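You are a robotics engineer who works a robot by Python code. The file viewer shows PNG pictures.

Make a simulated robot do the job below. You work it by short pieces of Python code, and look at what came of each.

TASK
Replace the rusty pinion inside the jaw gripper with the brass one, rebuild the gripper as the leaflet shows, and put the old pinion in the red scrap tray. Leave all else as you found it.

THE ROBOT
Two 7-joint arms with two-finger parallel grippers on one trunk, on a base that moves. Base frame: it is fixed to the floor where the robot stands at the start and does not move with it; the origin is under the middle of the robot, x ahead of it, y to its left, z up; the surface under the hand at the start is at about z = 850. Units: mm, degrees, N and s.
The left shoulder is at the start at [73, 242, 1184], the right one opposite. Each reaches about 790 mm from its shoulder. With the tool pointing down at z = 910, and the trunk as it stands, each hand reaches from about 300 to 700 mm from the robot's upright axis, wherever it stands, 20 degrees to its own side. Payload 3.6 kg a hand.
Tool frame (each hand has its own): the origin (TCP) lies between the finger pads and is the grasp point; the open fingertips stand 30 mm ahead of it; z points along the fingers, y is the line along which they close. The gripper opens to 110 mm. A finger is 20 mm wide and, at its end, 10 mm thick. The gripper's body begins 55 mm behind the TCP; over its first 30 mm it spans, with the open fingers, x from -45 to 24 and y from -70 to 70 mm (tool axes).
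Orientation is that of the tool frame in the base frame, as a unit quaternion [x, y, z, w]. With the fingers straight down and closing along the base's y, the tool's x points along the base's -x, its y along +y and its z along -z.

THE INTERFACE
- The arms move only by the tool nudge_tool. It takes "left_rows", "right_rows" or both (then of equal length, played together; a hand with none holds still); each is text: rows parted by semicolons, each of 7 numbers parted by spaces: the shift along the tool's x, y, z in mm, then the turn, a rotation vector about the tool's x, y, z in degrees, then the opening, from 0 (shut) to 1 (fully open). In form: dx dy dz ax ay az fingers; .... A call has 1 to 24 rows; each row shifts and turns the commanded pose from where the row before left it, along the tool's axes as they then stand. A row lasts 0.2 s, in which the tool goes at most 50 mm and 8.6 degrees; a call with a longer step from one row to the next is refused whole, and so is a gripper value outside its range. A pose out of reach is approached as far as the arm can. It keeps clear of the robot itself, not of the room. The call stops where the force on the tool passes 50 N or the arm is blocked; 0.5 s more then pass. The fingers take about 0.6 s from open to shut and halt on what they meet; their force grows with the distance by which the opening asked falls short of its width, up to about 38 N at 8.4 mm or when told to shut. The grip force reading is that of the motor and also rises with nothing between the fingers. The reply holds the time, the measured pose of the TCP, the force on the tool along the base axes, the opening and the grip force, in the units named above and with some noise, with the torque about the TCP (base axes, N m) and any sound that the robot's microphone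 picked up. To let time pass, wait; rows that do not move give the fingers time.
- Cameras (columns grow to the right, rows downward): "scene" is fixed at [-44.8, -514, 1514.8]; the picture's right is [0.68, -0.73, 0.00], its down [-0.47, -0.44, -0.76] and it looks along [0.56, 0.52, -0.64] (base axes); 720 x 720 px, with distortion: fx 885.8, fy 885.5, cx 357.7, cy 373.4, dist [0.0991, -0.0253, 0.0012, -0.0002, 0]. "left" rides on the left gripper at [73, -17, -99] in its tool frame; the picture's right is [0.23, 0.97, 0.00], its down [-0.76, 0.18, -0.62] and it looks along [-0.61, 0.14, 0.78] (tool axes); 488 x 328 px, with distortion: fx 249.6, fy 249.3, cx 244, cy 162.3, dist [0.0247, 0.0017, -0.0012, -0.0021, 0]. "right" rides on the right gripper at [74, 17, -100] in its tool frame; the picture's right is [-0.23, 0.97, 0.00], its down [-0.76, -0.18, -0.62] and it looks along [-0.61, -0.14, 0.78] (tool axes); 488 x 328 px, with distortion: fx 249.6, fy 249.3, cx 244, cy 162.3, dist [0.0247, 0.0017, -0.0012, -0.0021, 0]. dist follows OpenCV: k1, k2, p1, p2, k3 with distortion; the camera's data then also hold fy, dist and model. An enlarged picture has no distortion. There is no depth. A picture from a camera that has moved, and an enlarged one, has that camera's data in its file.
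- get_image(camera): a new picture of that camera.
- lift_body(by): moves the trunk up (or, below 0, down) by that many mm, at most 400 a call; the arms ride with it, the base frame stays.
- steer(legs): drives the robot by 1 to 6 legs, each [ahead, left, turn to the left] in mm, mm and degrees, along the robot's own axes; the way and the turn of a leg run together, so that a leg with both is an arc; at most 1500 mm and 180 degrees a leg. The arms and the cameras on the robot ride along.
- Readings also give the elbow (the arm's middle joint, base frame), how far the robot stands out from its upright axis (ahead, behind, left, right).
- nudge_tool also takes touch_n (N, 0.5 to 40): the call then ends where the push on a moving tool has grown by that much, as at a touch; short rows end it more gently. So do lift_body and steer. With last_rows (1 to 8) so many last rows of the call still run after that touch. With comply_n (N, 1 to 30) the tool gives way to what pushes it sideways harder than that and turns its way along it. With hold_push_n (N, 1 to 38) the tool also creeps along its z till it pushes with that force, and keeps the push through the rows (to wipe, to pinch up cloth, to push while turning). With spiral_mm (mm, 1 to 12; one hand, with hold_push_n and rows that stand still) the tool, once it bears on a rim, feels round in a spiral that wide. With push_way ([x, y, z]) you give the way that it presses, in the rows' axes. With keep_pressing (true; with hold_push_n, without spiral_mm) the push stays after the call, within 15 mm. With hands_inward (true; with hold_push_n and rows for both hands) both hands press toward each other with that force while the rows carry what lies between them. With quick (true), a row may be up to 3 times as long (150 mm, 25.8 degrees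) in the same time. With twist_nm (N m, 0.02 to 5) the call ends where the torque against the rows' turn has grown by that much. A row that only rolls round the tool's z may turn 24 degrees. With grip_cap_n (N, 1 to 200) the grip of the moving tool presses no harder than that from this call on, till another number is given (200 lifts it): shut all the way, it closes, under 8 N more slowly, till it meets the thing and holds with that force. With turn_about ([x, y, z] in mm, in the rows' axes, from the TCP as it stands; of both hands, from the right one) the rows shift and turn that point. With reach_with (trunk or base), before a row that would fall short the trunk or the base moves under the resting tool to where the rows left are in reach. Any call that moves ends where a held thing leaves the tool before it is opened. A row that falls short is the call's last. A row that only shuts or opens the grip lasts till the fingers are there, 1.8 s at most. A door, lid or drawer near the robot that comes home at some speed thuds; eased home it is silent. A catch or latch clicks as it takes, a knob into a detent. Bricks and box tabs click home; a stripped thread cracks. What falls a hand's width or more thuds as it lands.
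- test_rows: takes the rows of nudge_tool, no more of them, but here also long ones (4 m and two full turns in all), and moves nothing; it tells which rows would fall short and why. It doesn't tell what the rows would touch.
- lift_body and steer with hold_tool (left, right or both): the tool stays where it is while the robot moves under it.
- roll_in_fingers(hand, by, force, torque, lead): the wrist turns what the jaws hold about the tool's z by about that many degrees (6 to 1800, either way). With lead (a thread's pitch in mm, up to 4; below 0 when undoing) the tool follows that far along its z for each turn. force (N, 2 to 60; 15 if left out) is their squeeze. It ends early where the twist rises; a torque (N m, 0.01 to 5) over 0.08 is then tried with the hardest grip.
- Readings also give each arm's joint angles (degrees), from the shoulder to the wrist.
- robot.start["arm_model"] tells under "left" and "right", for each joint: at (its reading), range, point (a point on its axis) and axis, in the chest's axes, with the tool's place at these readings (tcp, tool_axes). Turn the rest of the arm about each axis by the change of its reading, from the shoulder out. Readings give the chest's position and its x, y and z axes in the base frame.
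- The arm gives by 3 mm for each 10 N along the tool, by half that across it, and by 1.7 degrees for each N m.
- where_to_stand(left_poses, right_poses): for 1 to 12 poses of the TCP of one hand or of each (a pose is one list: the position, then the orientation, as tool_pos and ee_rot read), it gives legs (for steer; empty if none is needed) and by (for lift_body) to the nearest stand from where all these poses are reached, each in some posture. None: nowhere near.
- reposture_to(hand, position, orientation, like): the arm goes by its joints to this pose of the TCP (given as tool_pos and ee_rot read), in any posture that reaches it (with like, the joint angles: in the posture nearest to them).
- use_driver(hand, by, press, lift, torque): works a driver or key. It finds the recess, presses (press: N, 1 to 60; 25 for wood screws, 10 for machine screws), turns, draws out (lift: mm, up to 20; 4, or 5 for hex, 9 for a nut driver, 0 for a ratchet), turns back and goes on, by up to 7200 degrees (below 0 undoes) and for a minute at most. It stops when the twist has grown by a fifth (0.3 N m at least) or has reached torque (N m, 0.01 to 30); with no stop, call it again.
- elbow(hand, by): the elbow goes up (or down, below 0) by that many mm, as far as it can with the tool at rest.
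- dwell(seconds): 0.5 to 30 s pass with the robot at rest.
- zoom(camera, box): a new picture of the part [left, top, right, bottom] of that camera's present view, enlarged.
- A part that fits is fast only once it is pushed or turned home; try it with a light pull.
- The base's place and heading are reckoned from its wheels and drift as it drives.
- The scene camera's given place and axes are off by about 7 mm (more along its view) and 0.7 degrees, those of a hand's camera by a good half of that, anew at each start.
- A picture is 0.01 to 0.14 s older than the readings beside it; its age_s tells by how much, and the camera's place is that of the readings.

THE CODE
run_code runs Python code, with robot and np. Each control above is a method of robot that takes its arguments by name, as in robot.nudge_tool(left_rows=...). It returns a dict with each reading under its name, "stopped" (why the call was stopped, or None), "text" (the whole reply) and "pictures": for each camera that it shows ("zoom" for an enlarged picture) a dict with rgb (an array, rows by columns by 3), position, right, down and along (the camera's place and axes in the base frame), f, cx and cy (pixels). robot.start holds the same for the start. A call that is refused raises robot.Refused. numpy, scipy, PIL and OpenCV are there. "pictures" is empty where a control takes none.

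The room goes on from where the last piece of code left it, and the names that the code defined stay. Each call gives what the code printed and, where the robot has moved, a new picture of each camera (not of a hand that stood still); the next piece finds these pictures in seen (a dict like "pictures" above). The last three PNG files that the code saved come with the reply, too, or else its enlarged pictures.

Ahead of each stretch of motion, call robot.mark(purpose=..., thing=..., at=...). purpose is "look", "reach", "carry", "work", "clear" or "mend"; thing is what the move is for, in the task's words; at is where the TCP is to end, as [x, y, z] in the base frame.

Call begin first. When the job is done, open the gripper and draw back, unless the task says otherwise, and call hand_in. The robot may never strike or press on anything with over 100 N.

Request:
begin()

```text
The code runs in /workdir/runs/start0.
time: 0.0
left_tool_pos: [504.0, 258.1, 1101.7]
left_ee_rot: [-0.001, 1.0, 0.0, 0.0]
left_wrist_force: [0.6, 0.0, 0.1]
left_moment: [0.03, -0.01, 0.04]
left_gripper_width: 109.8
left_grasp_force: 0.1
left_joint angles: [109.9, 47.9, -86.1, 96.4, 144.0, -126.6, 94.5]
left_elbow: [298.0, 453.1, 1232.4]
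right_tool_pos: [464.3, -144.2, 1050.9]
right_ee_rot: [0.0, 1.0, 0.0, -0.001]
right_wrist_force: [0.4, 0.9, 0.3]
right_moment: [0.0, 0.01, 0.01]
right_gripper_width: 110.3
right_grasp_force: 0.1
right_joint angles: [119.1, 35.2, -105.6, 106.4, -105.1, 98.9, -142.5]
right_elbow: [327.3, -399.0, 1274.3]
trunk travel left (down, up): [-300.0, 463.0]
robot x, y, heading: [0.6, -0.3, -0.0]
stands out: [557.0, 270.0, 522.0, 467.0]
chest position: [54.1, 0.3, 1186.4]
chest axes: [[0.989, 0.0, -0.148], [0.0, 1.0, 0.0], [0.148, 0.0, 0.989]]
at 0 s; pictures: scene, right, left
```

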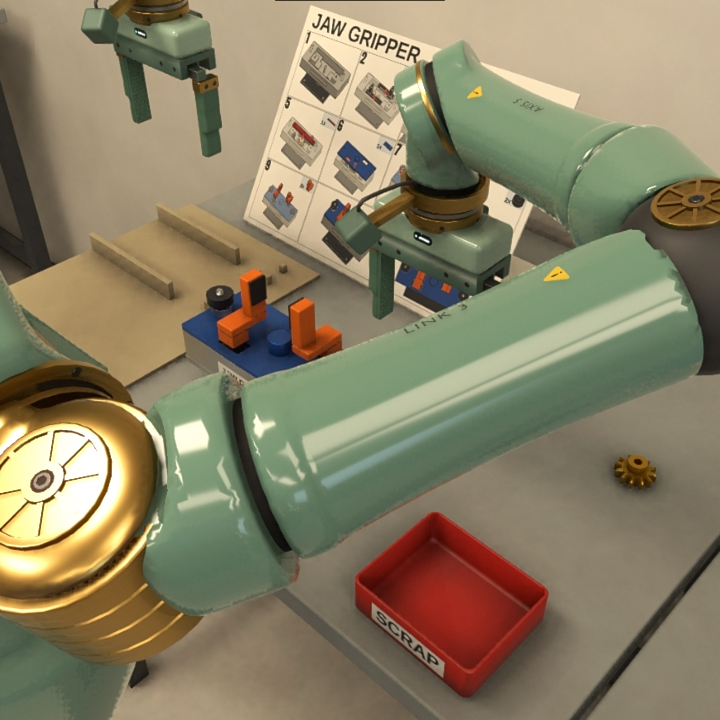

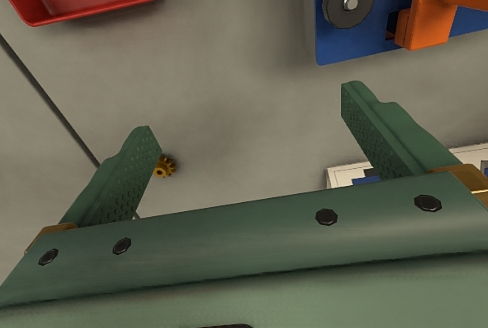

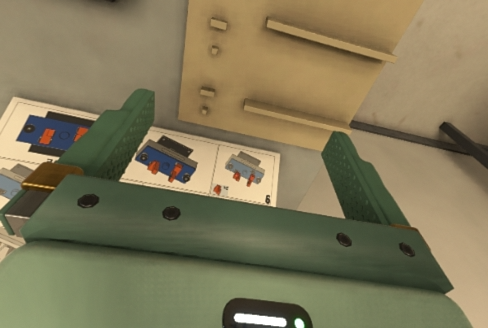

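```python
print(robot.start.keys())
print(robot.start["arm_model"])
from PIL import Image
z=robot.zoom(camera="scene", box=[240,0,480,240]); Image.fromarray(z["pictures"]["zoom"]["rgb"]).save("a.png")
z=robot.zoom(camera="scene", box=[170,240,370,440]); Image.fromarray(z["pictures"]["zoom"]["rgb"]).save("b.png")
z=robot.zoom(camera="scene", box=[50,150,330,430]); Image.fromarray(z["pictures"]["zoom"]["rgb"]).save("c.png")
print({k:v for k,v in z["pictures"]["zoom"].items() if k!='rgb'}, z["pictures"]["zoom"]["rgb"].shape)
print({k:v for k,v in robot.start["pictures"]["right"].items() if k!='rgb'})
print(z["text"])
```

```text
dict_keys(['stopped', 'text', 'time', 'left_tool_pos', 'left_ee_rot', 'left_wrist_force', 'left_moment', 'left_gripper_width', 'left_grasp_force', 'left_joint angles', 'left_elbow', 'right_tool_pos', 'right_ee_rot', 'right_wrist_force', 'right_moment', 'right_gripper_width', 'right_grasp_force', 'right_joint angles', 'right_elbow', 'trunk travel left (down, up)', 'robot x, y, heading', 'stands out', 'chest position', 'chest axes', 'pictures', 'arm_model'])
{'left': {'at': [109.92, 47.92, -86.08, 96.36, 143.99, -126.63, 94.54], 'range': [[-66.0, 170.0], [-23.0, 147.0], [-147.0, 147.0], [2.0, 144.0], [-164.0, 164.0], [-164.0, 164.0], [-172.0, 172.0]], 'point': [[19.3, 173.6, 0.2], [19.3, 241.7, 0.2], [78.2, 311.1, 21.6], [235.4, 453.7, 80.8], [311.1, 404.2, 115.2], [428.3, 258.0, 171.9], [436.5, 258.0, 117.5]], 'axis': [[0.0, -1.0, 0.0], [-0.3413, 0.0, 0.94], [-0.63, -0.7421, -0.2288], [0.3881, -0.0457, -0.9205], [-0.5987, 0.7468, -0.2895], [-0.928, 0.0678, 0.3663], [-0.1486, 0.0002, 0.9889]], 'slides': [False, False, False, False, False, False, False], 'tcp': [456.5, 257.9, -16.0], 'tool_axes': [[-0.9889, -0.0009, -0.1486], [-0.0008, 1.0, -0.0003],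 [0.1486, -0.0002, -0.9889]]}, 'right': {'at': [119.09, 35.24, -105.6, 106.38, -105.07, 98.87, -142.51], 'range': [[-66.0, 170.0], [-23.0, 147.0], [-147.0, 147.0], [2.0, 144.0], [-164.0, 164.0], [-164.0, 164.0], [-172.0, 172.0]], 'point': [[19.3, -173.7, 0.2], [19.3, -241.8, 0.2], [86.1, -295.8, 37.4], [259.9, -398.9, 125.2], [320.8, -324.0, 129.4], [397.3, -144.3, 114.2], [405.4, -144.3, 59.8]], 'axis': [[0.0, -1.0, 0.0], [0.4867, 0.0, -0.8736], [0.7135, -0.577, 0.3975], [-0.3332, 0.2197, 0.9169], [0.3902, 0.9174, -0.078], [-0.4476, 0.6868, -0.5727], [0.1476, -0.0002, -0.989]], 'slides': [False, False, False, False, False, False, False], 'tcp': [425.3, -144.4, -73.7], 'tool_axes': [[-0.989, -0.0004, -0.1476], [-0.0003, 1.0, -0.0003], [0.1476, -0.0002, -0.989]]}}
{'position': array([ -44.8, -514. , 1514.8]), 'right': array([ 0.6831, -0.7303,  0.    ]), 'down': array([-0.4705, -0.4401, -0.7648]), 'along': array([ 0.5586,  0.5225, -0.6442]), 'f': 2286.9, 'cx': 787.8, 'cy': 573.9, 'age_s': 0.019} (720, 720, 3)
{'position': array([ 389.1, -128.6, 1150.5]), 'right': array([2.268e-01, 9.739e-01, 1.000e-04]), 'down': array([ 0.7616, -0.1774,  0.6232]), 'along': array([ 0.607 , -0.1412, -0.7821]), 'f': 249.6, 'cx': 244.0, 'cy': 162.3, 'fy': 249.3, 'dist': array([ 0.0247,  0.0017, -0.0012, -0.0021,  0.    ]), 'model': 'radial', 'age_s': 0.034}
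2.58 times; it has an f, cx and cy of its own
at 0 s; pictures: a.png, b.png, c.png
```

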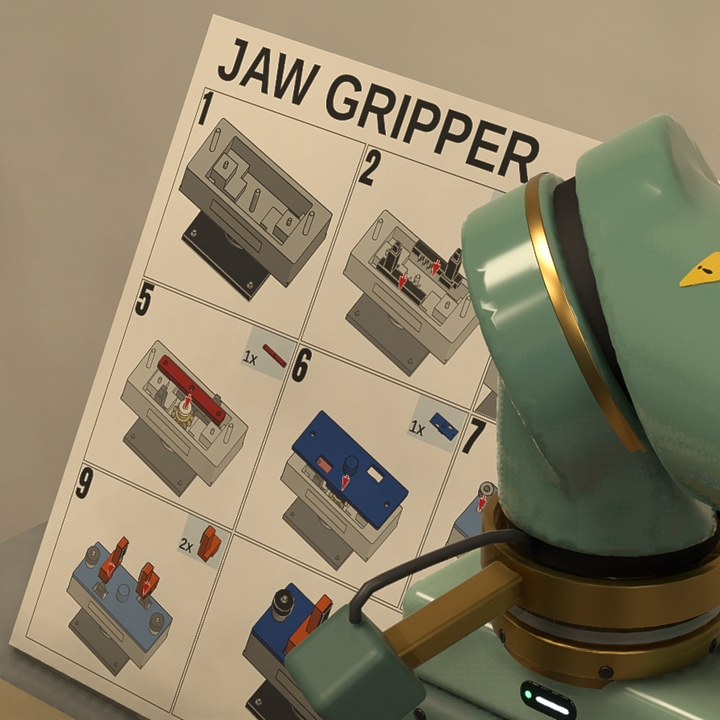

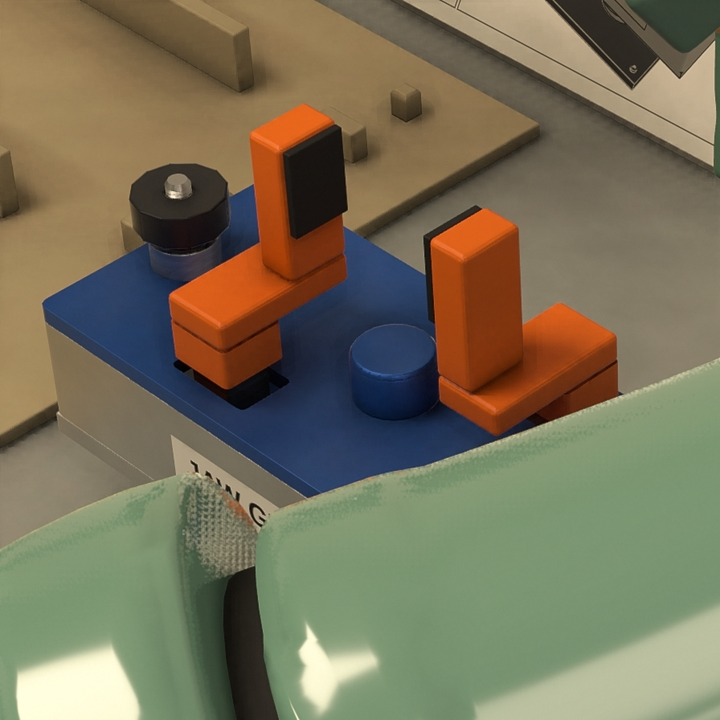

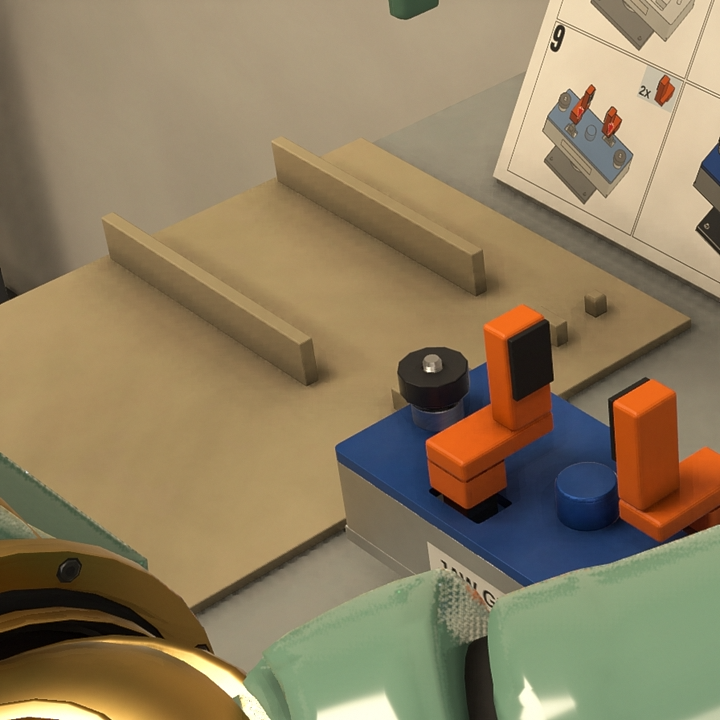

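```python
def zs(cam, box, name):
    z=robot.zoom(camera=cam, box=box); p=z["pictures"]["zoom"]; Image.fromarray(p["rgb"]).save(name); return p
zs("scene",[285,15,405,135],"a.png")
zs("scene",[265,90,385,210],"b.png")
zs("scene",[245,150,365,270],"c.png")
```

```text
at 0 s; pictures: a.png, b.png, c.png
```

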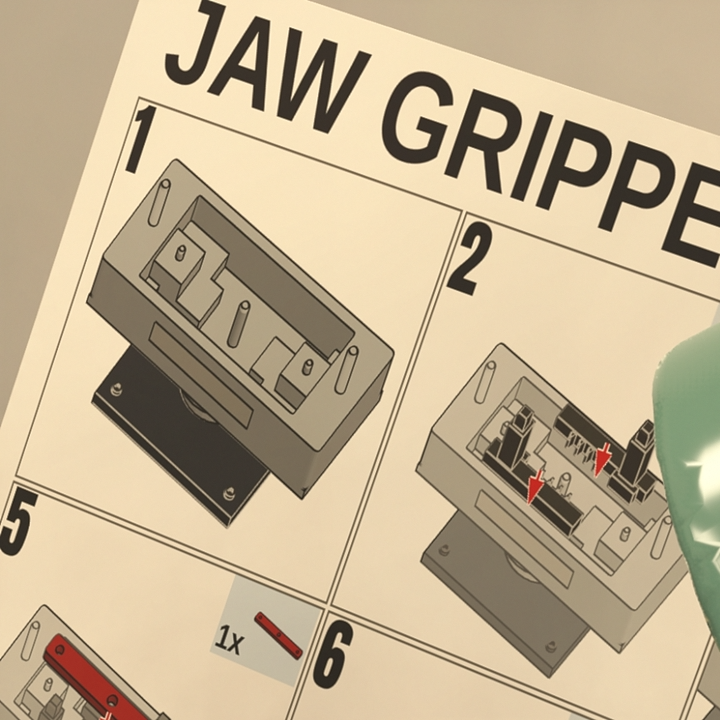

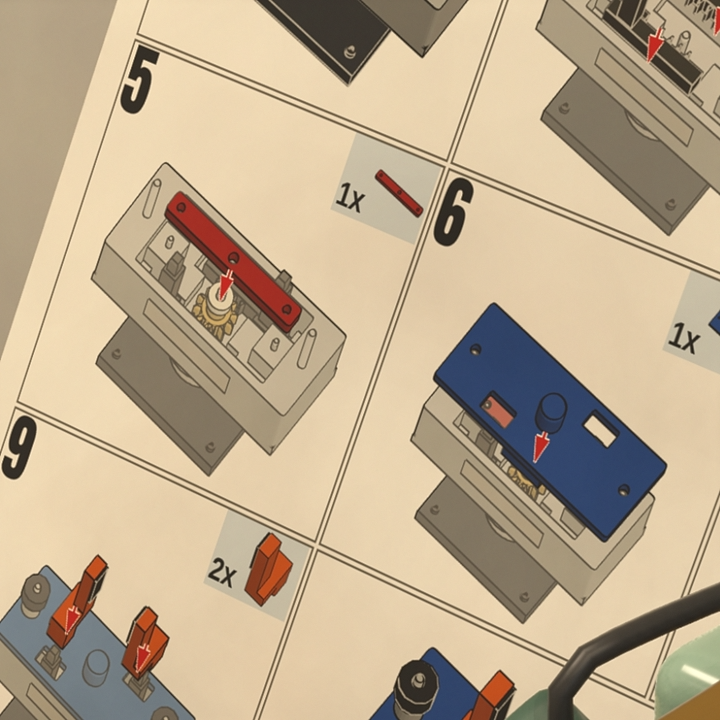

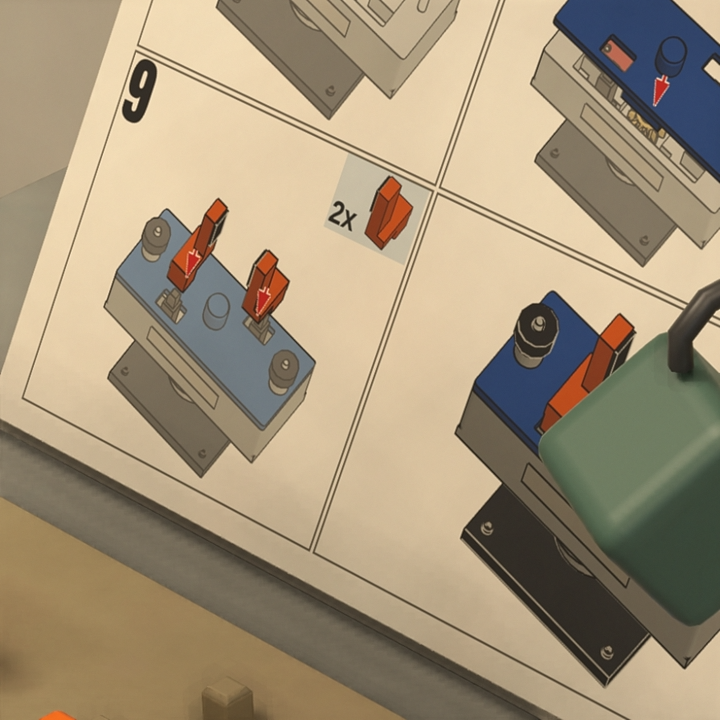

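```python
zs("left",[0,80,290,220],"a.png")
zs("left",[170,0,420,170],"b.png")
zs("right",[290,0,488,133],"c.png")
```

```text
at 0 s; pictures: a.png, b.png, c.png
```

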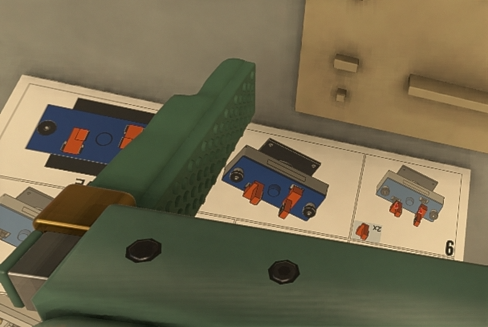

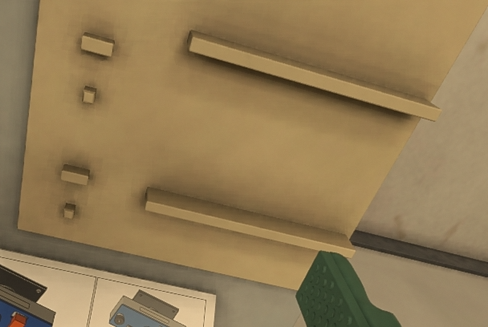

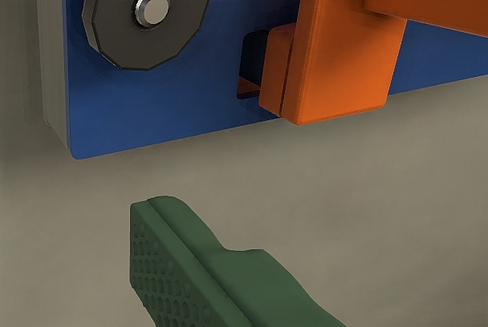

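```python
import cv2
from scipy.spatial.transform import Rotation as Rot
np.set_printoptions(precision=1, suppress=True, linewidth=160)
def ray(p,u,v):
    fx=p['f']; fy=p.get('fy',fx)
    if 'dist' in p and p['dist'] is not None:
        K=np.array([[fx,0,p['cx']],[0,fy,p['cy']],[0,0,1]])
        x,y=cv2.undistortPoints(np.array([[[u,v]]],float),K,np.array(p['dist'],float))[0,0]
    else: x,y=(u-p['cx'])/fx,(v-p['cy'])/fy
    d=x*np.array(p['right'])+y*np.array(p['down'])+np.array(p['along'])
    return np.array(p['position'],float), d/np.linalg.norm(d)
def onz(p,u,v,z):
    o,d=ray(p,u,v); return o+d*(z-o[2])/d[2]
def proj(p,X):
    X=np.array(X,float)-p['position']
    x,y,z=X@p['right'],X@p['down'],X@p['along']
    x/=z;y/=z
    if 'dist' in p and p['dist'] is not None:
        k1,k2,p1,p2,k3=p['dist']; r=x*x+y*y; s=1+k1*r+k2*r*r+k3*r**3
        x,y=x*s+2*p1*x*y+p2*(r+2*x*x), y*s+p1*(r+2*y*y)+2*p2*x*y
    return np.array([p['f']*x+p['cx'],p.get('fy',p['f'])*y+p['cy']])
def tri(obs):
    A=np.zeros((3,3));b=np.zeros(3);rs=[]
    for p,u,v in obs:
        o,d=ray(p,u,v);M=np.eye(3)-np.outer(d,d);A+=M;b+=M@o;rs.append((o,M))
    X=np.linalg.solve(A,b)
    return X,np.array([np.linalg.norm(M@(X-o)) for o,M in rs])
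S0=robot.start['pictures']['scene'];R0=robot.start['pictures']['right'];L0=robot.start['pictures']['left']
print({k:v for k,v in S0.items() if k!='rgb'})
print('pinion',tri([(S0,636,467),(R0,162,168)]))
print('tray corners',[onz(S0,*q,885) for q in [(436,513),(549,592),(467,672),(356,578)]])
print('mat corners',[onz(S0,*q,853) for q in [(319,274),(190,204),(127,386)]],[onz(L0,*q,853) for q in [(179,121),(187,0),(340,153)]])
print('small block', tri([(S0,282,266),(L0,205,110)]), tri([(S0,270,275),(L0,208,93)]))
print('rail', tri([(S0,236,247),(L0,247,103)]), tri([(S0,169,282),(L0,270,23)]))
print('leaflet', tri([(S0,243,219),(L0,280,150)]))
for z in (930,950,970):
  print(z,'cover corner',onz(S0,182,324,z),onz(R0,319,65,z),'nut',onz(S0,219,291,z+25),onz(R0,351,5,z+25),'knob',onz(S0,279,338,z+15))
```

```text
{'position': array([ -44.8, -514. , 1514.8]), 'right': array([ 0.7, -0.7,  0. ]), 'down': array([-0.5, -0.4, -0.8]), 'along': array([ 0.6,  0.5, -0.6]), 'f': 885.8, 'cx': 357.7, 'cy': 373.4, 'fy': 885.5, 'dist': array([ 0.1, -0. ,  0. , -0. ,  0. ]), 'model': 'radial', 'age_s': 0.019}
pinion (array([ 587.1, -294.6,  877.8]), array([2.2, 2.2]))
tray corners [array([ 404.2, -193.4,  885. ]), array([ 402.2, -317.7,  885. ]), array([ 295.3, -312.8,  885. ]), array([ 300.3, -189.2,  885. ])]
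mat corners [array([644.4, 201.5, 853. ]), array([644.6, 472.5, 853. ]), array([334.4, 198.6, 853. ])] [array([644.6, 186. , 853. ]), array([481.6, 184.6, 853. ]), array([643.7, 461.6, 853. ])]
small block (array([602.3, 224.9, 876.3]), array([1.5, 1.5])) (array([579.2, 224.9, 872.5]), array([0.2, 0.2]))
rail (array([570.4, 277.8, 896. ]), array([0.2, 0.2])) (array([471.8, 283.8, 888.5]), array([5.3, 5.3]))
leaflet (array([644.8, 350.6, 877. ]), array([0.7, 0.7]))
930 cover corner [392.4 157.9 930. ] [470.8 -81.4 930. ] nut [439.2 147.5 955. ] [427.5 -64.8 955. ] knob [435.   47.7 945. ]
950 cover corner [377.5 134.9 950. ] [463.4 -85.7 950. ] nut [421.9 123.9 975. ] [423.6 -71.3 975. ] knob [418.2  28.  965. ]
970 cover corner [362.5 111.9 970. ] [456. -90. 970.] nut [404.6 100.2 995. ] [419.7 -77.8 995. ] knob [401.4   8.3 985. ]
at 0 s; pictures: none, as the robot has not moved
```

```python
from scipy.spatial.transform import Slerp
ST=dict(robot.start)
def upd(r):
    for k,v in r.items():
        if k not in('pictures',): ST[k]=v
    return r
def pose(h): return np.array(ST[h+'_tool_pos'],float), Rot.from_quat(ST[h+'_ee_rot'])
DOWN=Rot.from_quat([0,1,0,0])
def yawR(a): return Rot.from_euler('z',a,degrees=True)*DOWN
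def yaw_of(R):
    y=R.apply([0,1,0]); return np.degrees(np.arctan2(-y[0],y[1]))
OPEN={'left':1.0,'right':1.0}
def plan(h,wps,step=40,astep=7.5,blend=25,start=None,n=None,ease=True):
    """wps: list of (pos,R,opening_mm or None). rounded polyline, resampled."""
    p0,R0_=start if start else pose(h)
    P=[p0];Q=[R0_];O=[OPEN[h]]
    for p,R,o in wps:
        P.append(np.array(p,float));Q.append(Q[-1] if R is None else R);O.append(O[-1] if o is None else o/110.)
    P=np.array(P)
    seg=[max(np.linalg.norm(P[i+1]-P[i])/step,np.degrees((Q[i].inv()*Q[i+1]).magnitude())/astep,1e-3) for i in range(len(P)-1)]
    T=np.concatenate([[0],np.cumsum(seg)])
    sl=Slerp(T,Rot.concatenate(Q))
    def lin(t): return np.array([np.interp(t,T,P[:,k]) for k in range(3)])
    def pos(t):
        for i in range(1,len(P)-1):
            la=np.linalg.norm(P[i]-P[i-1]);lb=np.linalg.norm(P[i+1]-P[i])
            if la<1e-6 or lb<1e-6: continue
            b=min(blend,la/2,lb/2); ta=T[i]-seg[i-1]*b/la; tb=T[i]+seg[i]*b/lb
            if ta<t<tb and b>0:
                s=(t-ta)/(tb-ta); return (1-s)**2*lin(ta)+2*s*(1-s)*P[i]+s*s*lin(tb)
        return lin(t)
    N=n or max(1,int(np.ceil(T[-1]))+(1 if ease and T[-1]>1.5 else 0))
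    w=np.ones(N)
    if ease and N>=3: w[0]=w[-1]=0.5
    ts=np.minimum(np.cumsum(w)/w.sum()*T[-1],T[-1])
    rows=[];pp,RR=p0,R0_
    for t in ts:
        p=pos(t);R=sl(t);o=np.interp(t,T,O)
        rows.append(list(RR.inv().apply(p-pp))+list((RR.inv()*R).as_rotvec(degrees=True))+[min(1,max(0,o))])
        pp,RR=p,R
    return rows
def txt(rows): return '; '.join(' '.join('%.3f'%x for x in r[:6])+' %.4f'%r[6] for r in rows)
def show(r,h):
    print('t',r.get('time'),'stop',r['stopped'],h,'pos',r[h+'_tool_pos'],'yaw %.1f'%yaw_of(Rot.from_quat(r[h+'_ee_rot'])),'z',np.round(Rot.from_quat(r[h+'_ee_rot']).apply([0,0,1])*100,1),'F',r[h+'_wrist_force'],'M',[round(float(x),2) for x in r[h+'_moment']],'w',r[h+'_gripper_width'],'g',r[h+'_grasp_force'])
    ex=[l for l in r['text'].split('\n') if not l.startswith(('time','left_','right_','trunk travel','robot x','stands out','chest'))]
    if ex: print('   ',' | '.join(ex))
def run(h,rows,**kw):
    r=None
    for i in range(0,len(rows),24):
        r=upd(robot.nudge_tool(**{h+'_rows':txt(rows[i:i+24])},**kw)); OPEN[h]=rows[i:i+24][-1][6]; show(r,h)
        if r['stopped']: break
    return r
def go(h,wps,step=40,astep=7.5,blend=25,n=None,ease=True,tail=0,**kw):
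    rows=plan(h,wps,step,astep,blend,n=n,ease=ease)
    rows+= [[0]*6+[rows[-1][6]]]*tail
    return run(h,rows,**kw)
rows=plan('right',[([560,-310,1000],yawR(0),None)])
print(robot.test_rows(right_rows=txt(rows))['text'])
print(onz(R0,327,168,860))
```

```text
right hand would fall short: row 6 (row 6: joint 7 at its end (1 is at the shoulder); short by 6.0 mm and 0.0 degrees; another posture of the arm reaches the last pose; with reach_with the robot looks for a place from which the rows are in reach)
[653.9 -61.1 860. ]
at 0 s; pictures: scene
```

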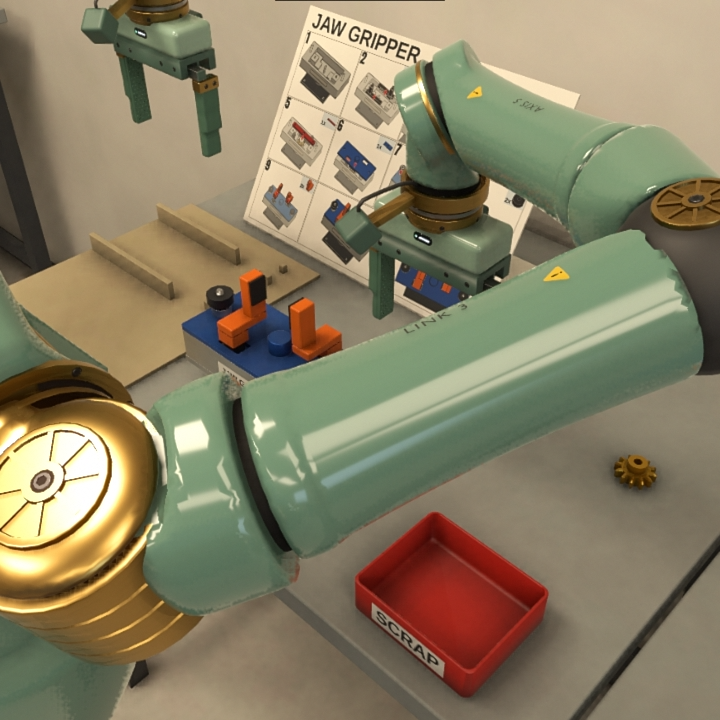

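```python
from scipy.optimize import least_squares
AM=robot.start['arm_model']
def fk(h,q,full=False):
    m=AM[h];R=np.eye(3);t=np.zeros(3);pts=[]
    for i in range(7):
        a=np.array(m['axis'][i]);a=a/np.linalg.norm(a);p=np.array(m['point'][i])
        pts.append(R@p+t)
        Ri=Rot.from_rotvec(a*np.radians(q[i]-m['at'][i])).as_matrix()
        t=t+R@(p-Ri@p);R=R@Ri
    C=np.array(ST['chest axes']).T;c=np.array(ST['chest position'])
    tcp=C@(R@np.array(m['tcp'])+t)+c;Rt=C@R@np.array(m['tool_axes']).T
    return (tcp,Rt,np.array([C@p+c for p in pts])) if full else (tcp,Rt)
def ik(h,p,R,q0=None,ez=None):
    q0=np.array(q0 if q0 is not None else ST[h+'_joint angles'],float);rg=np.array(AM[h]['range'])
    def f(q):
        t,Rt,pts=fk(h,q,True)
        e=list(t-p)+list(300*(R.inv()*Rot.from_matrix(Rt)).as_rotvec())+list((q-q0)*0.01)
        if ez is not None: e.append(0.3*(pts[3][2]-ez))
        return e
    s=least_squares(f,np.clip(q0,rg[:,0]+.1,rg[:,1]-.1),bounds=(rg[:,0],rg[:,1]))
    t,Rt,pts=fk(h,s.x,True)
    return s.x,np.linalg.norm(t-p),pts
print(fk('right',ST['right_joint angles'],True)); print(fk('left',ST['left_joint angles'],True))
for p in ([560,-310,1000],[500,-330,980],[450,-350,980]):
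  for yw in (0,-30,30):
    for ez in (1250,1150,1050):
        q,e,pts=ik('right',np.array(p),yawR(yw),ez=ez)
        print(p,yw,ez,q,round(e,1),pts[3],proj(S0,pts[3]),proj(S0,pts[5]))
```

```text
(array([ 463.7, -143.9, 1050.6]), array([[-1., -0., -0.],
       [-0.,  1., -0.],
       [ 0., -0., -1.]]), array([[  73.2, -173.4, 1183.7],
       [  73.2, -241.5, 1183.7],
       [ 144.8, -295.4, 1210.7],
       [ 329.8, -398.4, 1271.8],
       [ 390.5, -323.5, 1267. ],
       [ 463.8, -143.7, 1240.6],
       [ 463.7, -143.7, 1185.6]]))
(array([ 503. ,  257.9, 1102.7]), array([[-1.,  0., -0.],
       [ 0.,  1., -0.],
       [ 0., -0., -1.]]), array([[  73.2,  173.9, 1183.7],
       [  73.2,  242. , 1183.7],
       [ 134.7,  311.4, 1196.2],
       [ 299. ,  453.9, 1231.4],
       [ 378.9,  404.3, 1254.1],
       [ 503.1,  258. , 1292.7],
       [ 503.1,  258. , 1237.7]]))
[560, -310, 1000] 0 1250 [ 119.5   43.3 -122.7   83.4  -98.7   88.4 -172. ] 3.3 [ 306.4 -437.7 1256.5] [771.1 370.7] [715.3 202.4]
[560, -310, 1000] 0 1150 [ 105.9   48.  -101.2   86.1 -116.9  100.6 -172. ] 10.4 [ 302.1 -454.1 1207.9] [771. 470.] [702.9 209.7]
[560, -310, 1000] 0 1050 [  97.2   49.3  -88.9   88.5 -126.6  106.7 -172. ] 17.9 [ 298.7 -459.  1179.1] [760.4 520.5] [691.4 218.3]
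[560, -310, 1000] -30 1250 [ 117.7   43.6 -119.8   81.9 -100.6   91.1 -144.3] 0.0 [ 307.7 -438.5 1250. ] [769.7 381.3] [722.1 199.9]
[560, -310, 1000] -30 1150 [  88.2   46.   -72.6   81.9 -140.9  122.5 -158.2] 0.0 [ 307.9 -446.4 1150.1] [727.7 534.5] [722.1 199.9]
[560, -310, 1000] -30 1050 [  75.4   41.8  -51.6   82.6 -164.   139.1 -171.7] 3.2 [ 308.4 -432.2 1103.1] [681.4 574.6] [721.1 205.3]
[560, -310, 1000] 30 1250 [ 132.6   38.9 -143.   100.9  -94.7   64.  -172. ] 44.6 [ 296.6 -423.7 1306.7] [763.8 273.7] [624.5 243.6]
[560, -310, 1000] 30 1150 [ 127.5   42.7 -135.3  100.8 -101.5   69.9 -172. ] 47.3 [ 295.7 -438.2 1283.7] [780.7 333.5] [623.2 246.9]
[560, -310, 1000] 30 1050 [ 121.9   46.  -127.2  101.1 -108.1   75.5 -172. ] 51.1 [ 294.3 -449.9 1260.4] [789.9 389.6] [620.  251.3]
[500, -330, 980] 0 1250 [ 122.3   54.  -125.5   98.5 -103.3   86.4 -166.7] 0.0 [ 265.6 -479.8 1250. ] [827.5 477.7] [700.9 267.3]
[500, -330, 980] 0 1150 [  97.1   58.9  -91.1   99.7 -125.1  106.  -172. ] 4.1 [ 259.5 -493.4 1178.7] [799.9 614. ] [693.2 270.9]
[500, -330, 980] 0 1050 [  87.2   59.   -79.   102.  -132.7  111.1 -172. ] 12.5 [ 256.  -494.1 1152.8] [780.5 653.9] [679.1 278.9]
[500, -330, 980] -30 1250 [ 122.3   54.  -125.5   98.5 -103.3   86.4 -136.7] 0.0 [ 265.6 -479.8 1250. ] [827.4 477.7] [701.  267.3]
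[500, -330, 980] -30 1150 [  86.1   57.9  -75.8   98.5 -134.6  116.1 -149.1] 0.0 [ 260.1 -490.8 1150. ] [775.  646.9] [701.  267.3]
[500, -330, 980] -30 1050 [  63.9   50.6  -44.    98.7 -164.   141.1 -168.7] 1.6 [ 261.  -469.9 1079.9] [696.1 698. ] [700.8 270.3]
[500, -330, 980] 30 1250 [ 135.7   46.  -147.   110.1  -98.6   64.3 -172. ] 33.6 [ 269.5 -455.  1302.3] [810.8 343.8] [622.9 295.4]
[500, -330, 980] 30 1150 [ 130.5   50.3 -139.3  110.3 -105.1   70.4 -172. ] 37.0 [ 266.3 -469.5 1278.2] [825.2 412.5] [620.  299.9]
[500, -330, 980] 30 1050 [ 123.    54.4 -129.2  111.  -112.4   77.2 -172. ] 42.2 [ 262.8 -482.  1250.1] [830.5 484.2] [613.4 304.4]
[450, -350, 980] 0 1250 [ 129.3   62.9 -131.4  110.  -106.8   86.8 -164.4] 0.0 [ 221.9 -509.3 1250. ] [865.4 586.7] [693.  310.1]
[450, -350, 980] 0 1150 [  92.6   68.2  -85.8  110.7 -127.6  108.7 -172. ] 2.9 [ 215.5 -520.4 1171.3] [818.9 735.5] [687.2 312.3]
[450, -350, 980] 0 1050 [  80.1   67.6  -71.6  112.6 -134.2  113.5 -172. ] 11.5 [ 213.3 -519.4 1146.8] [795.2 768.1] [671.7 319.4]
[450, -350, 980] -30 1250 [ 129.3   62.9 -131.4  110.  -106.8   86.8 -134.4] 0.0 [ 221.9 -509.3 1250. ] [865.4 586.6] [693.  310.1]
[450, -350, 980] -30 1150 [  81.7   67.3  -72.   110.  -133.9  115.9 -147.2] 0.0 [ 215.6 -518.6 1150.1] [798.  758.8] [693.  310.1]
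[450, -350, 980] -30 1050 [  53.4   57.6  -34.3  110.1 -164.   144.2 -169.1] 1.2 [ 218.3 -496.  1072.4] [703.  802.3] [693.  312.4]
[450, -350, 980] 30 1250 [ 138.7   55.2 -147.   118.7 -106.2   70.9 -172. ] 33.1 [ 234.9 -488.8 1288.2] [856.2 462.1] [614.  327.6]
[450, -350, 980] 30 1150 [ 137.5   57.1 -145.8  119.2 -108.1   71.6 -172. ] 34.1 [ 230.8 -494.6 1280.3] [861.2 492.6] [615.2 336.4]
[450, -350, 980] 30 1050 [ 128.8   61.8 -134.6  120.1 -115.4   79.1 -172. ] 40.4 [ 226.8 -506.6 1249.8] [862.2 574.3] [605.8 340.6]
at 0 s; pictures: none, as the robot has not moved
```

```python
rows=plan('right',[([485,-345,1000],yawR(-25),None)])
print(robot.test_rows(right_rows=txt(rows))['text'])
robot.mark(purpose='look',thing='leaflet',at=[485,-345,1000])
r=run('right',rows); print(r['right_elbow'],r['right_joint angles'],r['chest position'])
```

```text
every row is in reach
t 2.4 stop None right pos [485.3, -346.8, 1002.3] yaw -25.0 z [   0.    0. -100.] F [-0.4, -0.5, 0.2] M [-0.01, 0.02, 0.02] w 110.3 g 0.0
    right joints allow a turn about the tool's z of: [350.0, -20.0]
[242.8, -500.3, 1231.3] [118.0, 60.7, -114.3, 101.7, -111.9, 97.5, -146.4] [54.0, 0.2, 1186.4]
at 2 s; pictures: scene, right
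```

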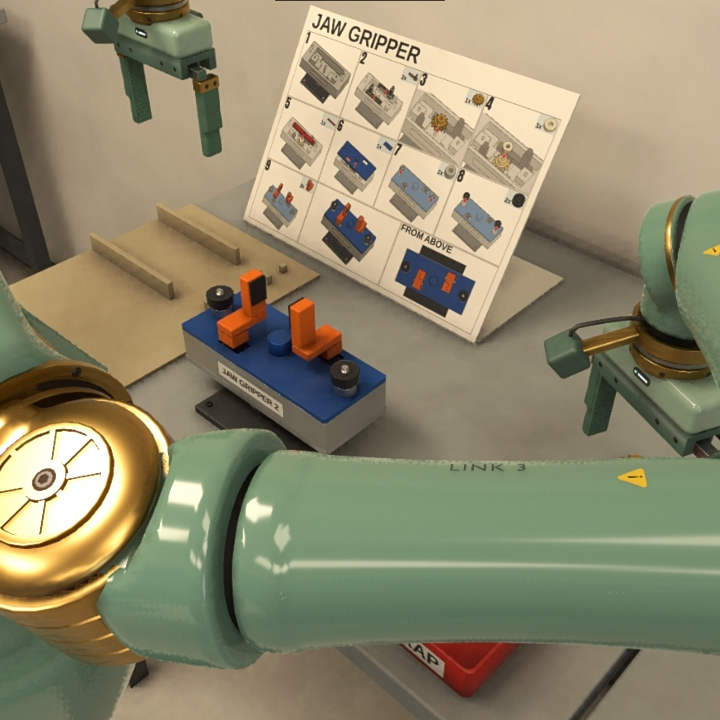

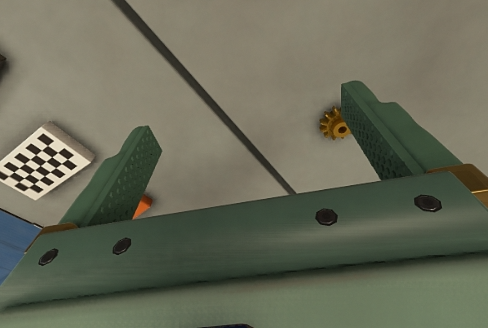

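```python
S1=seen['scene'];R1=seen['right']
zs("scene",[375,55,495,175],"a.png")
zs("scene",[450,90,570,210],"b.png")
zs("scene",[385,140,530,260],"c.png")
```

```text
at 2 s; pictures: a.png, b.png, c.png
```

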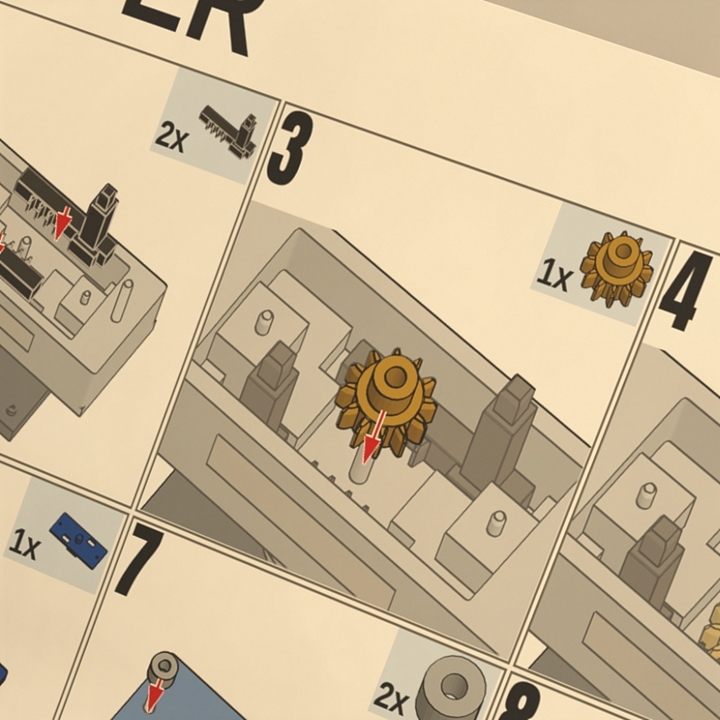

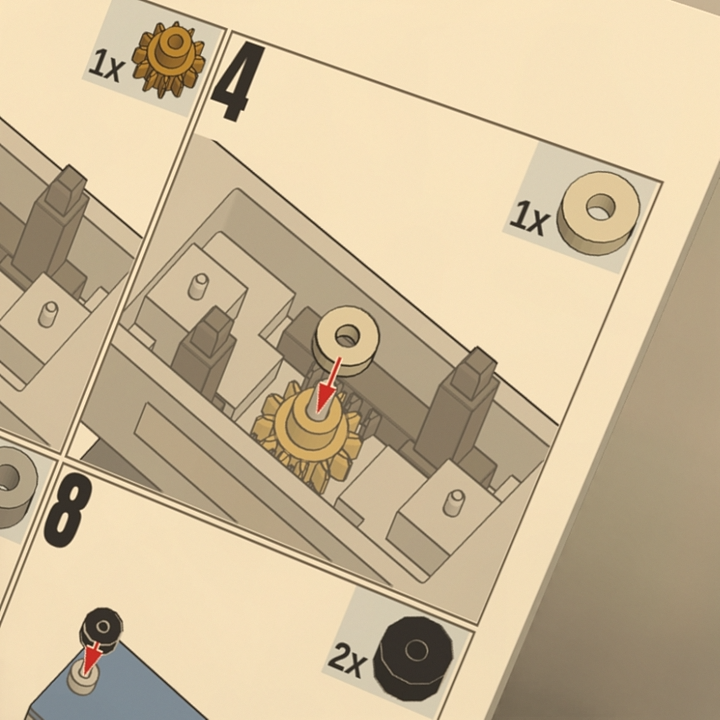

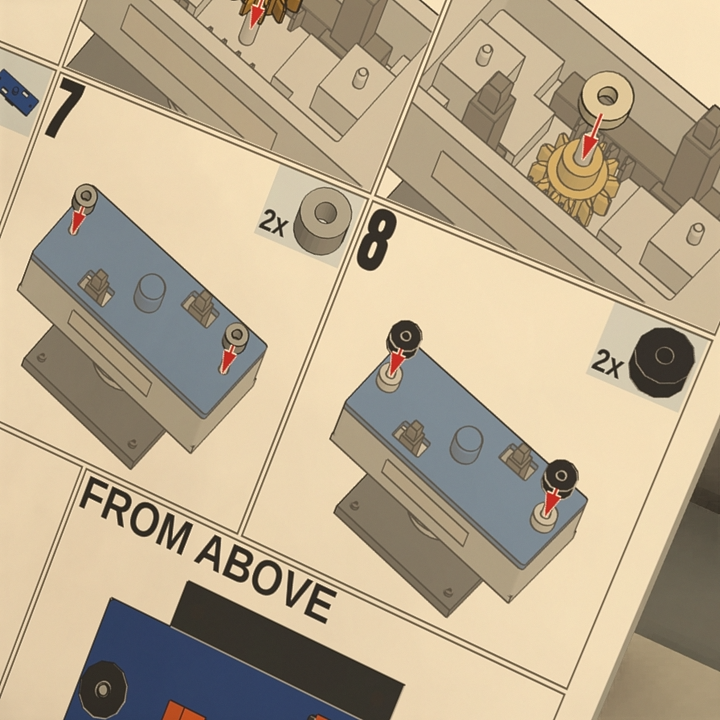

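```python
zs("scene",[380,215,505,340],"a.png")
G1=zs("scene",[170,250,400,480],"b.png")
zs("scene",[290,175,410,295],"c.png")
```

```text
at 2 s; pictures: a.png, b.png, c.png
```

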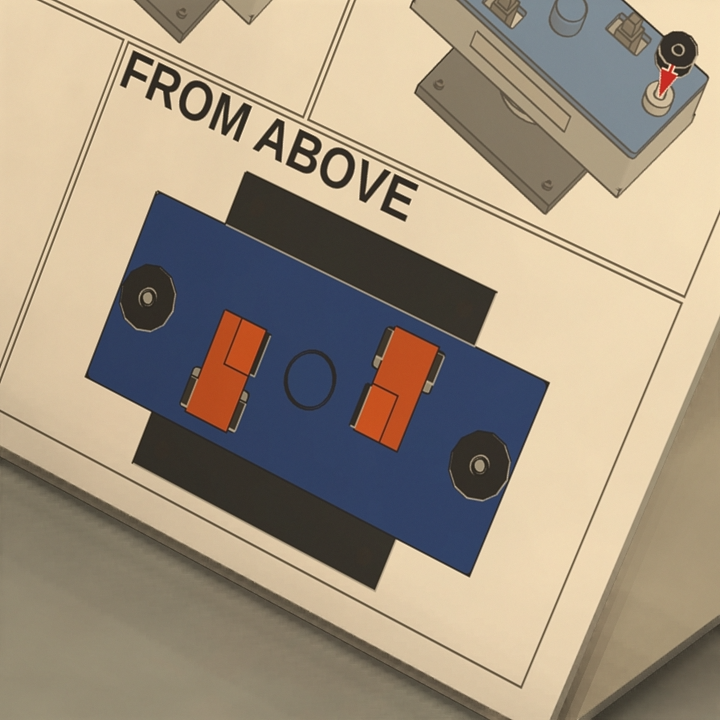

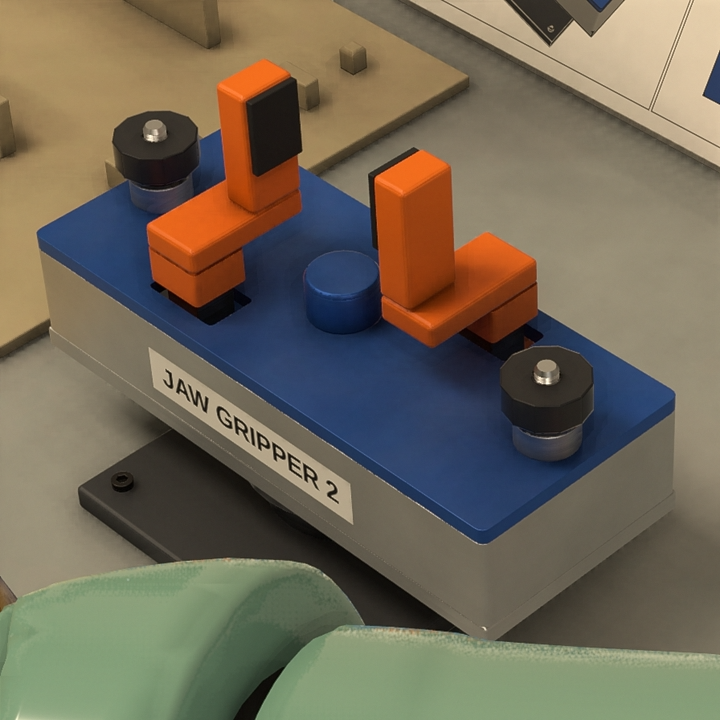

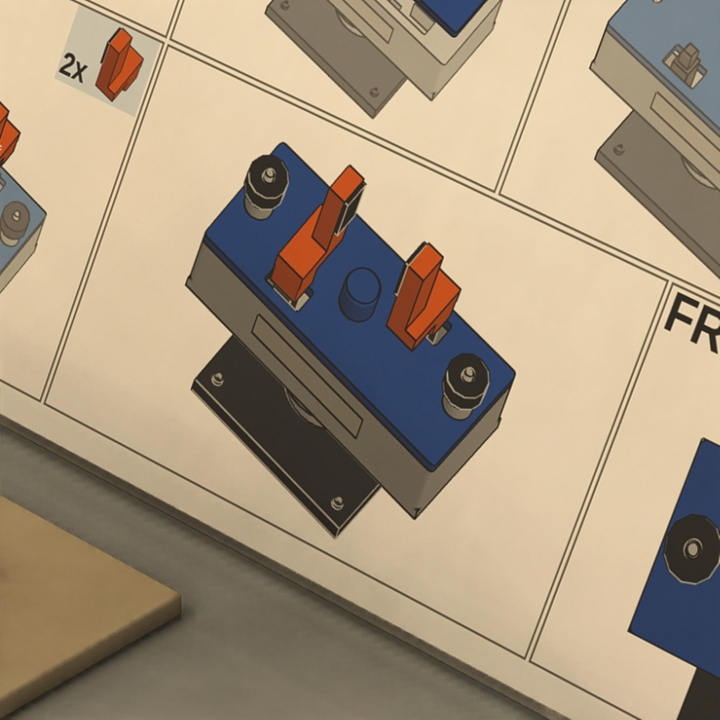

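```python
im=Image.fromarray(R0['rgb']).crop((290,0,488,100)).resize((198*5,500),Image.BICUBIC);im.save('a.png')
print(tri([(G1,546,366),(R0,351,4)]))
print(tri([(G1,675,396),(R0,319,65)]))
for z in (945,950,955):
    c=[onz(G1,*q,z) for q in [(36,233),(485,534),(677,395)]]
    print(z,c,np.linalg.norm(c[0]-c[1]),np.linalg.norm(c[2]-c[1]),np.degrees(np.arctan2(-(c[0]-c[1])[0],(c[0]-c[1])[1])),np.degrees(np.arctan2((c[2]-c[1])[1],(c[2]-c[1])[0])),(c[0]+c[2])/2)
zs("scene",[120,230,240,350],"b.png")
zs("scene",[200,255,320,375],"c.png")
```

```text
(array([419.4, -69.2, 980.4]), array([4.6, 4.6]))
(array([459.4, -84.5, 954.1]), array([3.2, 3.2]))
945 [array([380.3, 140.6, 945. ]), array([378.3, -76.5, 945. ]), array([465.7, -75.7, 945. ])] 217.1285126507336 87.41293045824797 -0.5270996745702646 0.5352872682775731 [423.   32.4 945. ]
950 [array([376.6, 134.8, 950. ]), array([374.6, -80.4, 950. ]), array([461.3, -79.6, 950. ])] 215.22320804691896 86.6458812264276 -0.527099674570241 0.5352872682776311 [418.9  27.6 950. ]
955 [array([372.9, 129.1, 955. ]), array([370.9, -84.2, 955. ]), array([456.8, -83.4, 955. ])] 213.31790344310411 85.87883199460727 -0.527099674570248 0.5352872682775761 [414.8  22.8 955. ]
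at 2 s; pictures: a.png, b.png, c.png
```

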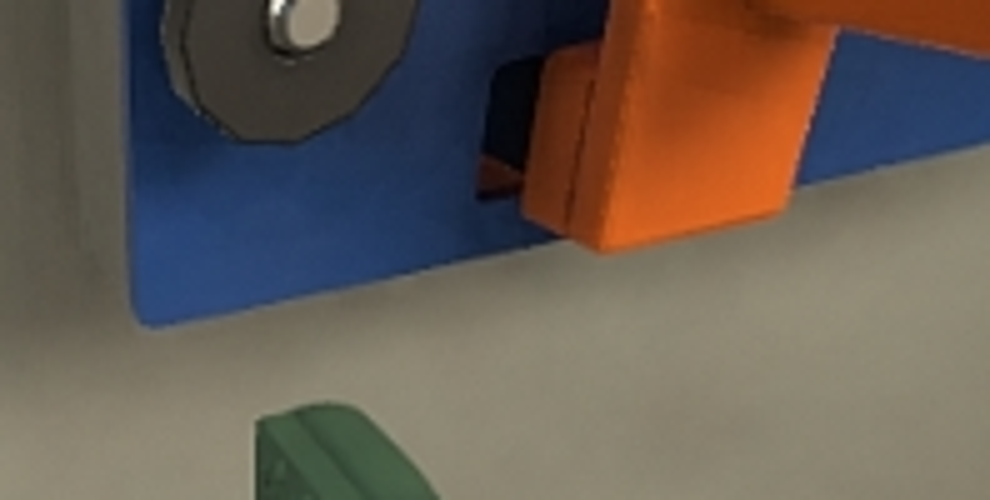

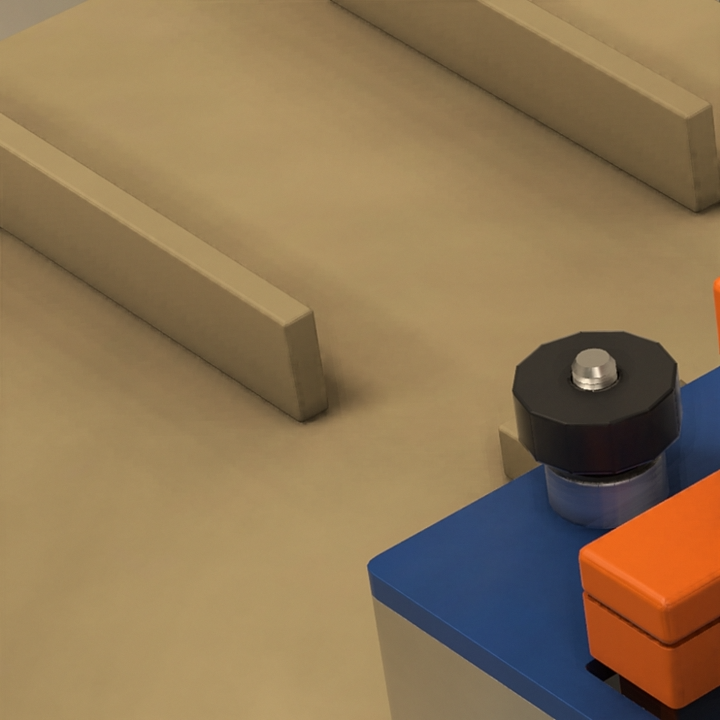

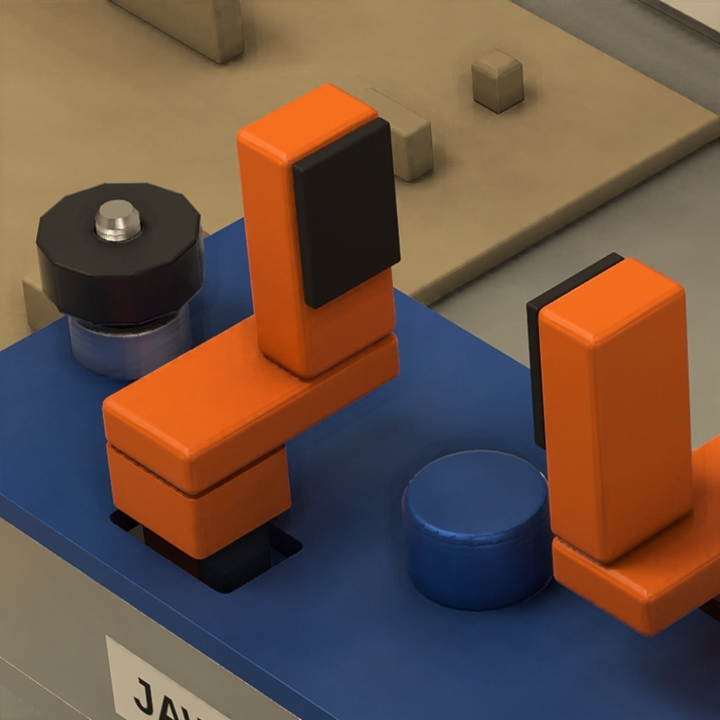

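```python
import time, pickle
from PIL import ImageDraw
HI={}
def hi(cam,box,k,name):
    W,H=(720,720) if cam=='scene' else (488,328)
    f0,cx0,cy0=(885.8,357.7,373.4) if cam=='scene' else (249.6,244,162.3)
    tw,th=W/k,H/k
    nx=max(1,int(np.ceil((box[2]-box[0]-tw)/(tw*.92)))+1);ny=max(1,int(np.ceil((box[3]-box[1]-th)/(th*.92)))+1)
    F=f0*k;cx=(cx0-box[0])*k;cy=(cy0-box[1])*k
    w,h=int((box[2]-box[0])*k),int((box[3]-box[1])*k)
    can=np.zeros((h,w,3),np.float32);wt=np.zeros((h,w),np.float32);ps=[];tp=[];tq=[]
    for x in np.linspace(box[0],max(box[0],box[2]-tw),nx):
        for y in np.linspace(box[1],max(box[1],box[3]-th),ny):
            x_=min(x,W-tw);y_=min(y,H-th)
            r=robot.zoom(camera=cam,box=[int(round(x_)),int(round(y_)),int(round(x_+tw)),int(round(y_+th))]);p=r['pictures']['zoom'];ps.append(p)
            s=F/p['f'];M=np.array([[s,0,cx-s*p['cx']],[0,s,cy-s*p['cy']]])
            hh,ww=p['rgb'].shape[:2]
            m=np.minimum(np.minimum(np.arange(ww),np.arange(ww)[::-1])[None,:],np.minimum(np.arange(hh),np.arange(hh)[::-1])[:,None]).clip(0,20).astype(np.float32)
            mw=cv2.warpAffine(m,M,(w,h));can+=cv2.warpAffine(p['rgb'].astype(np.float32),M,(w,h),flags=cv2.INTER_CUBIC,borderMode=cv2.BORDER_REPLICATE)*mw[...,None];wt+=mw
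    out={kk:np.mean([p[kk] for p in ps],0) for kk in('position','right','down','along')}
    out.update(f=F,cx=cx,cy=cy,cam=cam,rgb=(can/np.maximum(wt,1e-6)[...,None]).clip(0,255).astype(np.uint8))
    if cam!='scene': out['tool']=pose(cam)
    out['sd']=np.std([p['position'] for p in ps],0)
    HI[name]=out;return out
def view(p,name,box=None,s=1,marks=(),grid=0,gamma=1):
    if isinstance(p,str): p=HI[p]
    a=p['rgb'] if gamma==1 else (255*(p['rgb']/255.)**gamma).astype(np.uint8)
    im=Image.fromarray(a);box=box or (0,0,im.width,im.height);box=[int(b) for b in box]
    im=im.crop(box);im=im.resize((int(im.width*s),int(im.height*s)),Image.BICUBIC);d=ImageDraw.Draw(im)
    if grid:
        for x in range(int(np.ceil(box[0]/grid))*grid,box[2],grid):
            X=(x+.5-box[0])*s-.5;d.line([X,0,X,6],fill=(0,255,255));d.text((X+2,6),str(x),fill=(0,255,255))
        for y in range(int(np.ceil(box[1]/grid))*grid,box[3],grid):
            Y=(y+.5-box[1])*s-.5;d.line([0,Y,6,Y],fill=(0,255,255));d.text((8,Y-5),str(y),fill=(0,255,255))
    for m in marks:
        m=np.array(m,float)
        if m.ndim==1:
            X,Y=(m+.5-box[:2])*s-.5;d.line([X-5,Y,X+5,Y],fill=(0,255,0));d.line([X,Y-5,X,Y+5],fill=(0,255,0))
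        else: d.line([tuple((q+.5-box[:2])*s-.5) for q in m],fill=(0,255,0))
    if name: im.save(name)
    return im
t0=time.time()
p=hi('left',[100,0,420,190],4,'L0');print(p['sd'],time.time()-t0);view(p,'a.png',grid=100)
p=hi('scene',[70,180,400,460],5,'S1');print(time.time()-t0);view(p,'b.png',s=.7,grid=100)
p=hi('right',[100,60,420,190],4,'R1');view(p,'c.png',grid=100)
```

```text
[0. 0. 0.] 8.05191159248352
28.380509853363037
at 2 s; pictures: a.png, b.png, c.png
```

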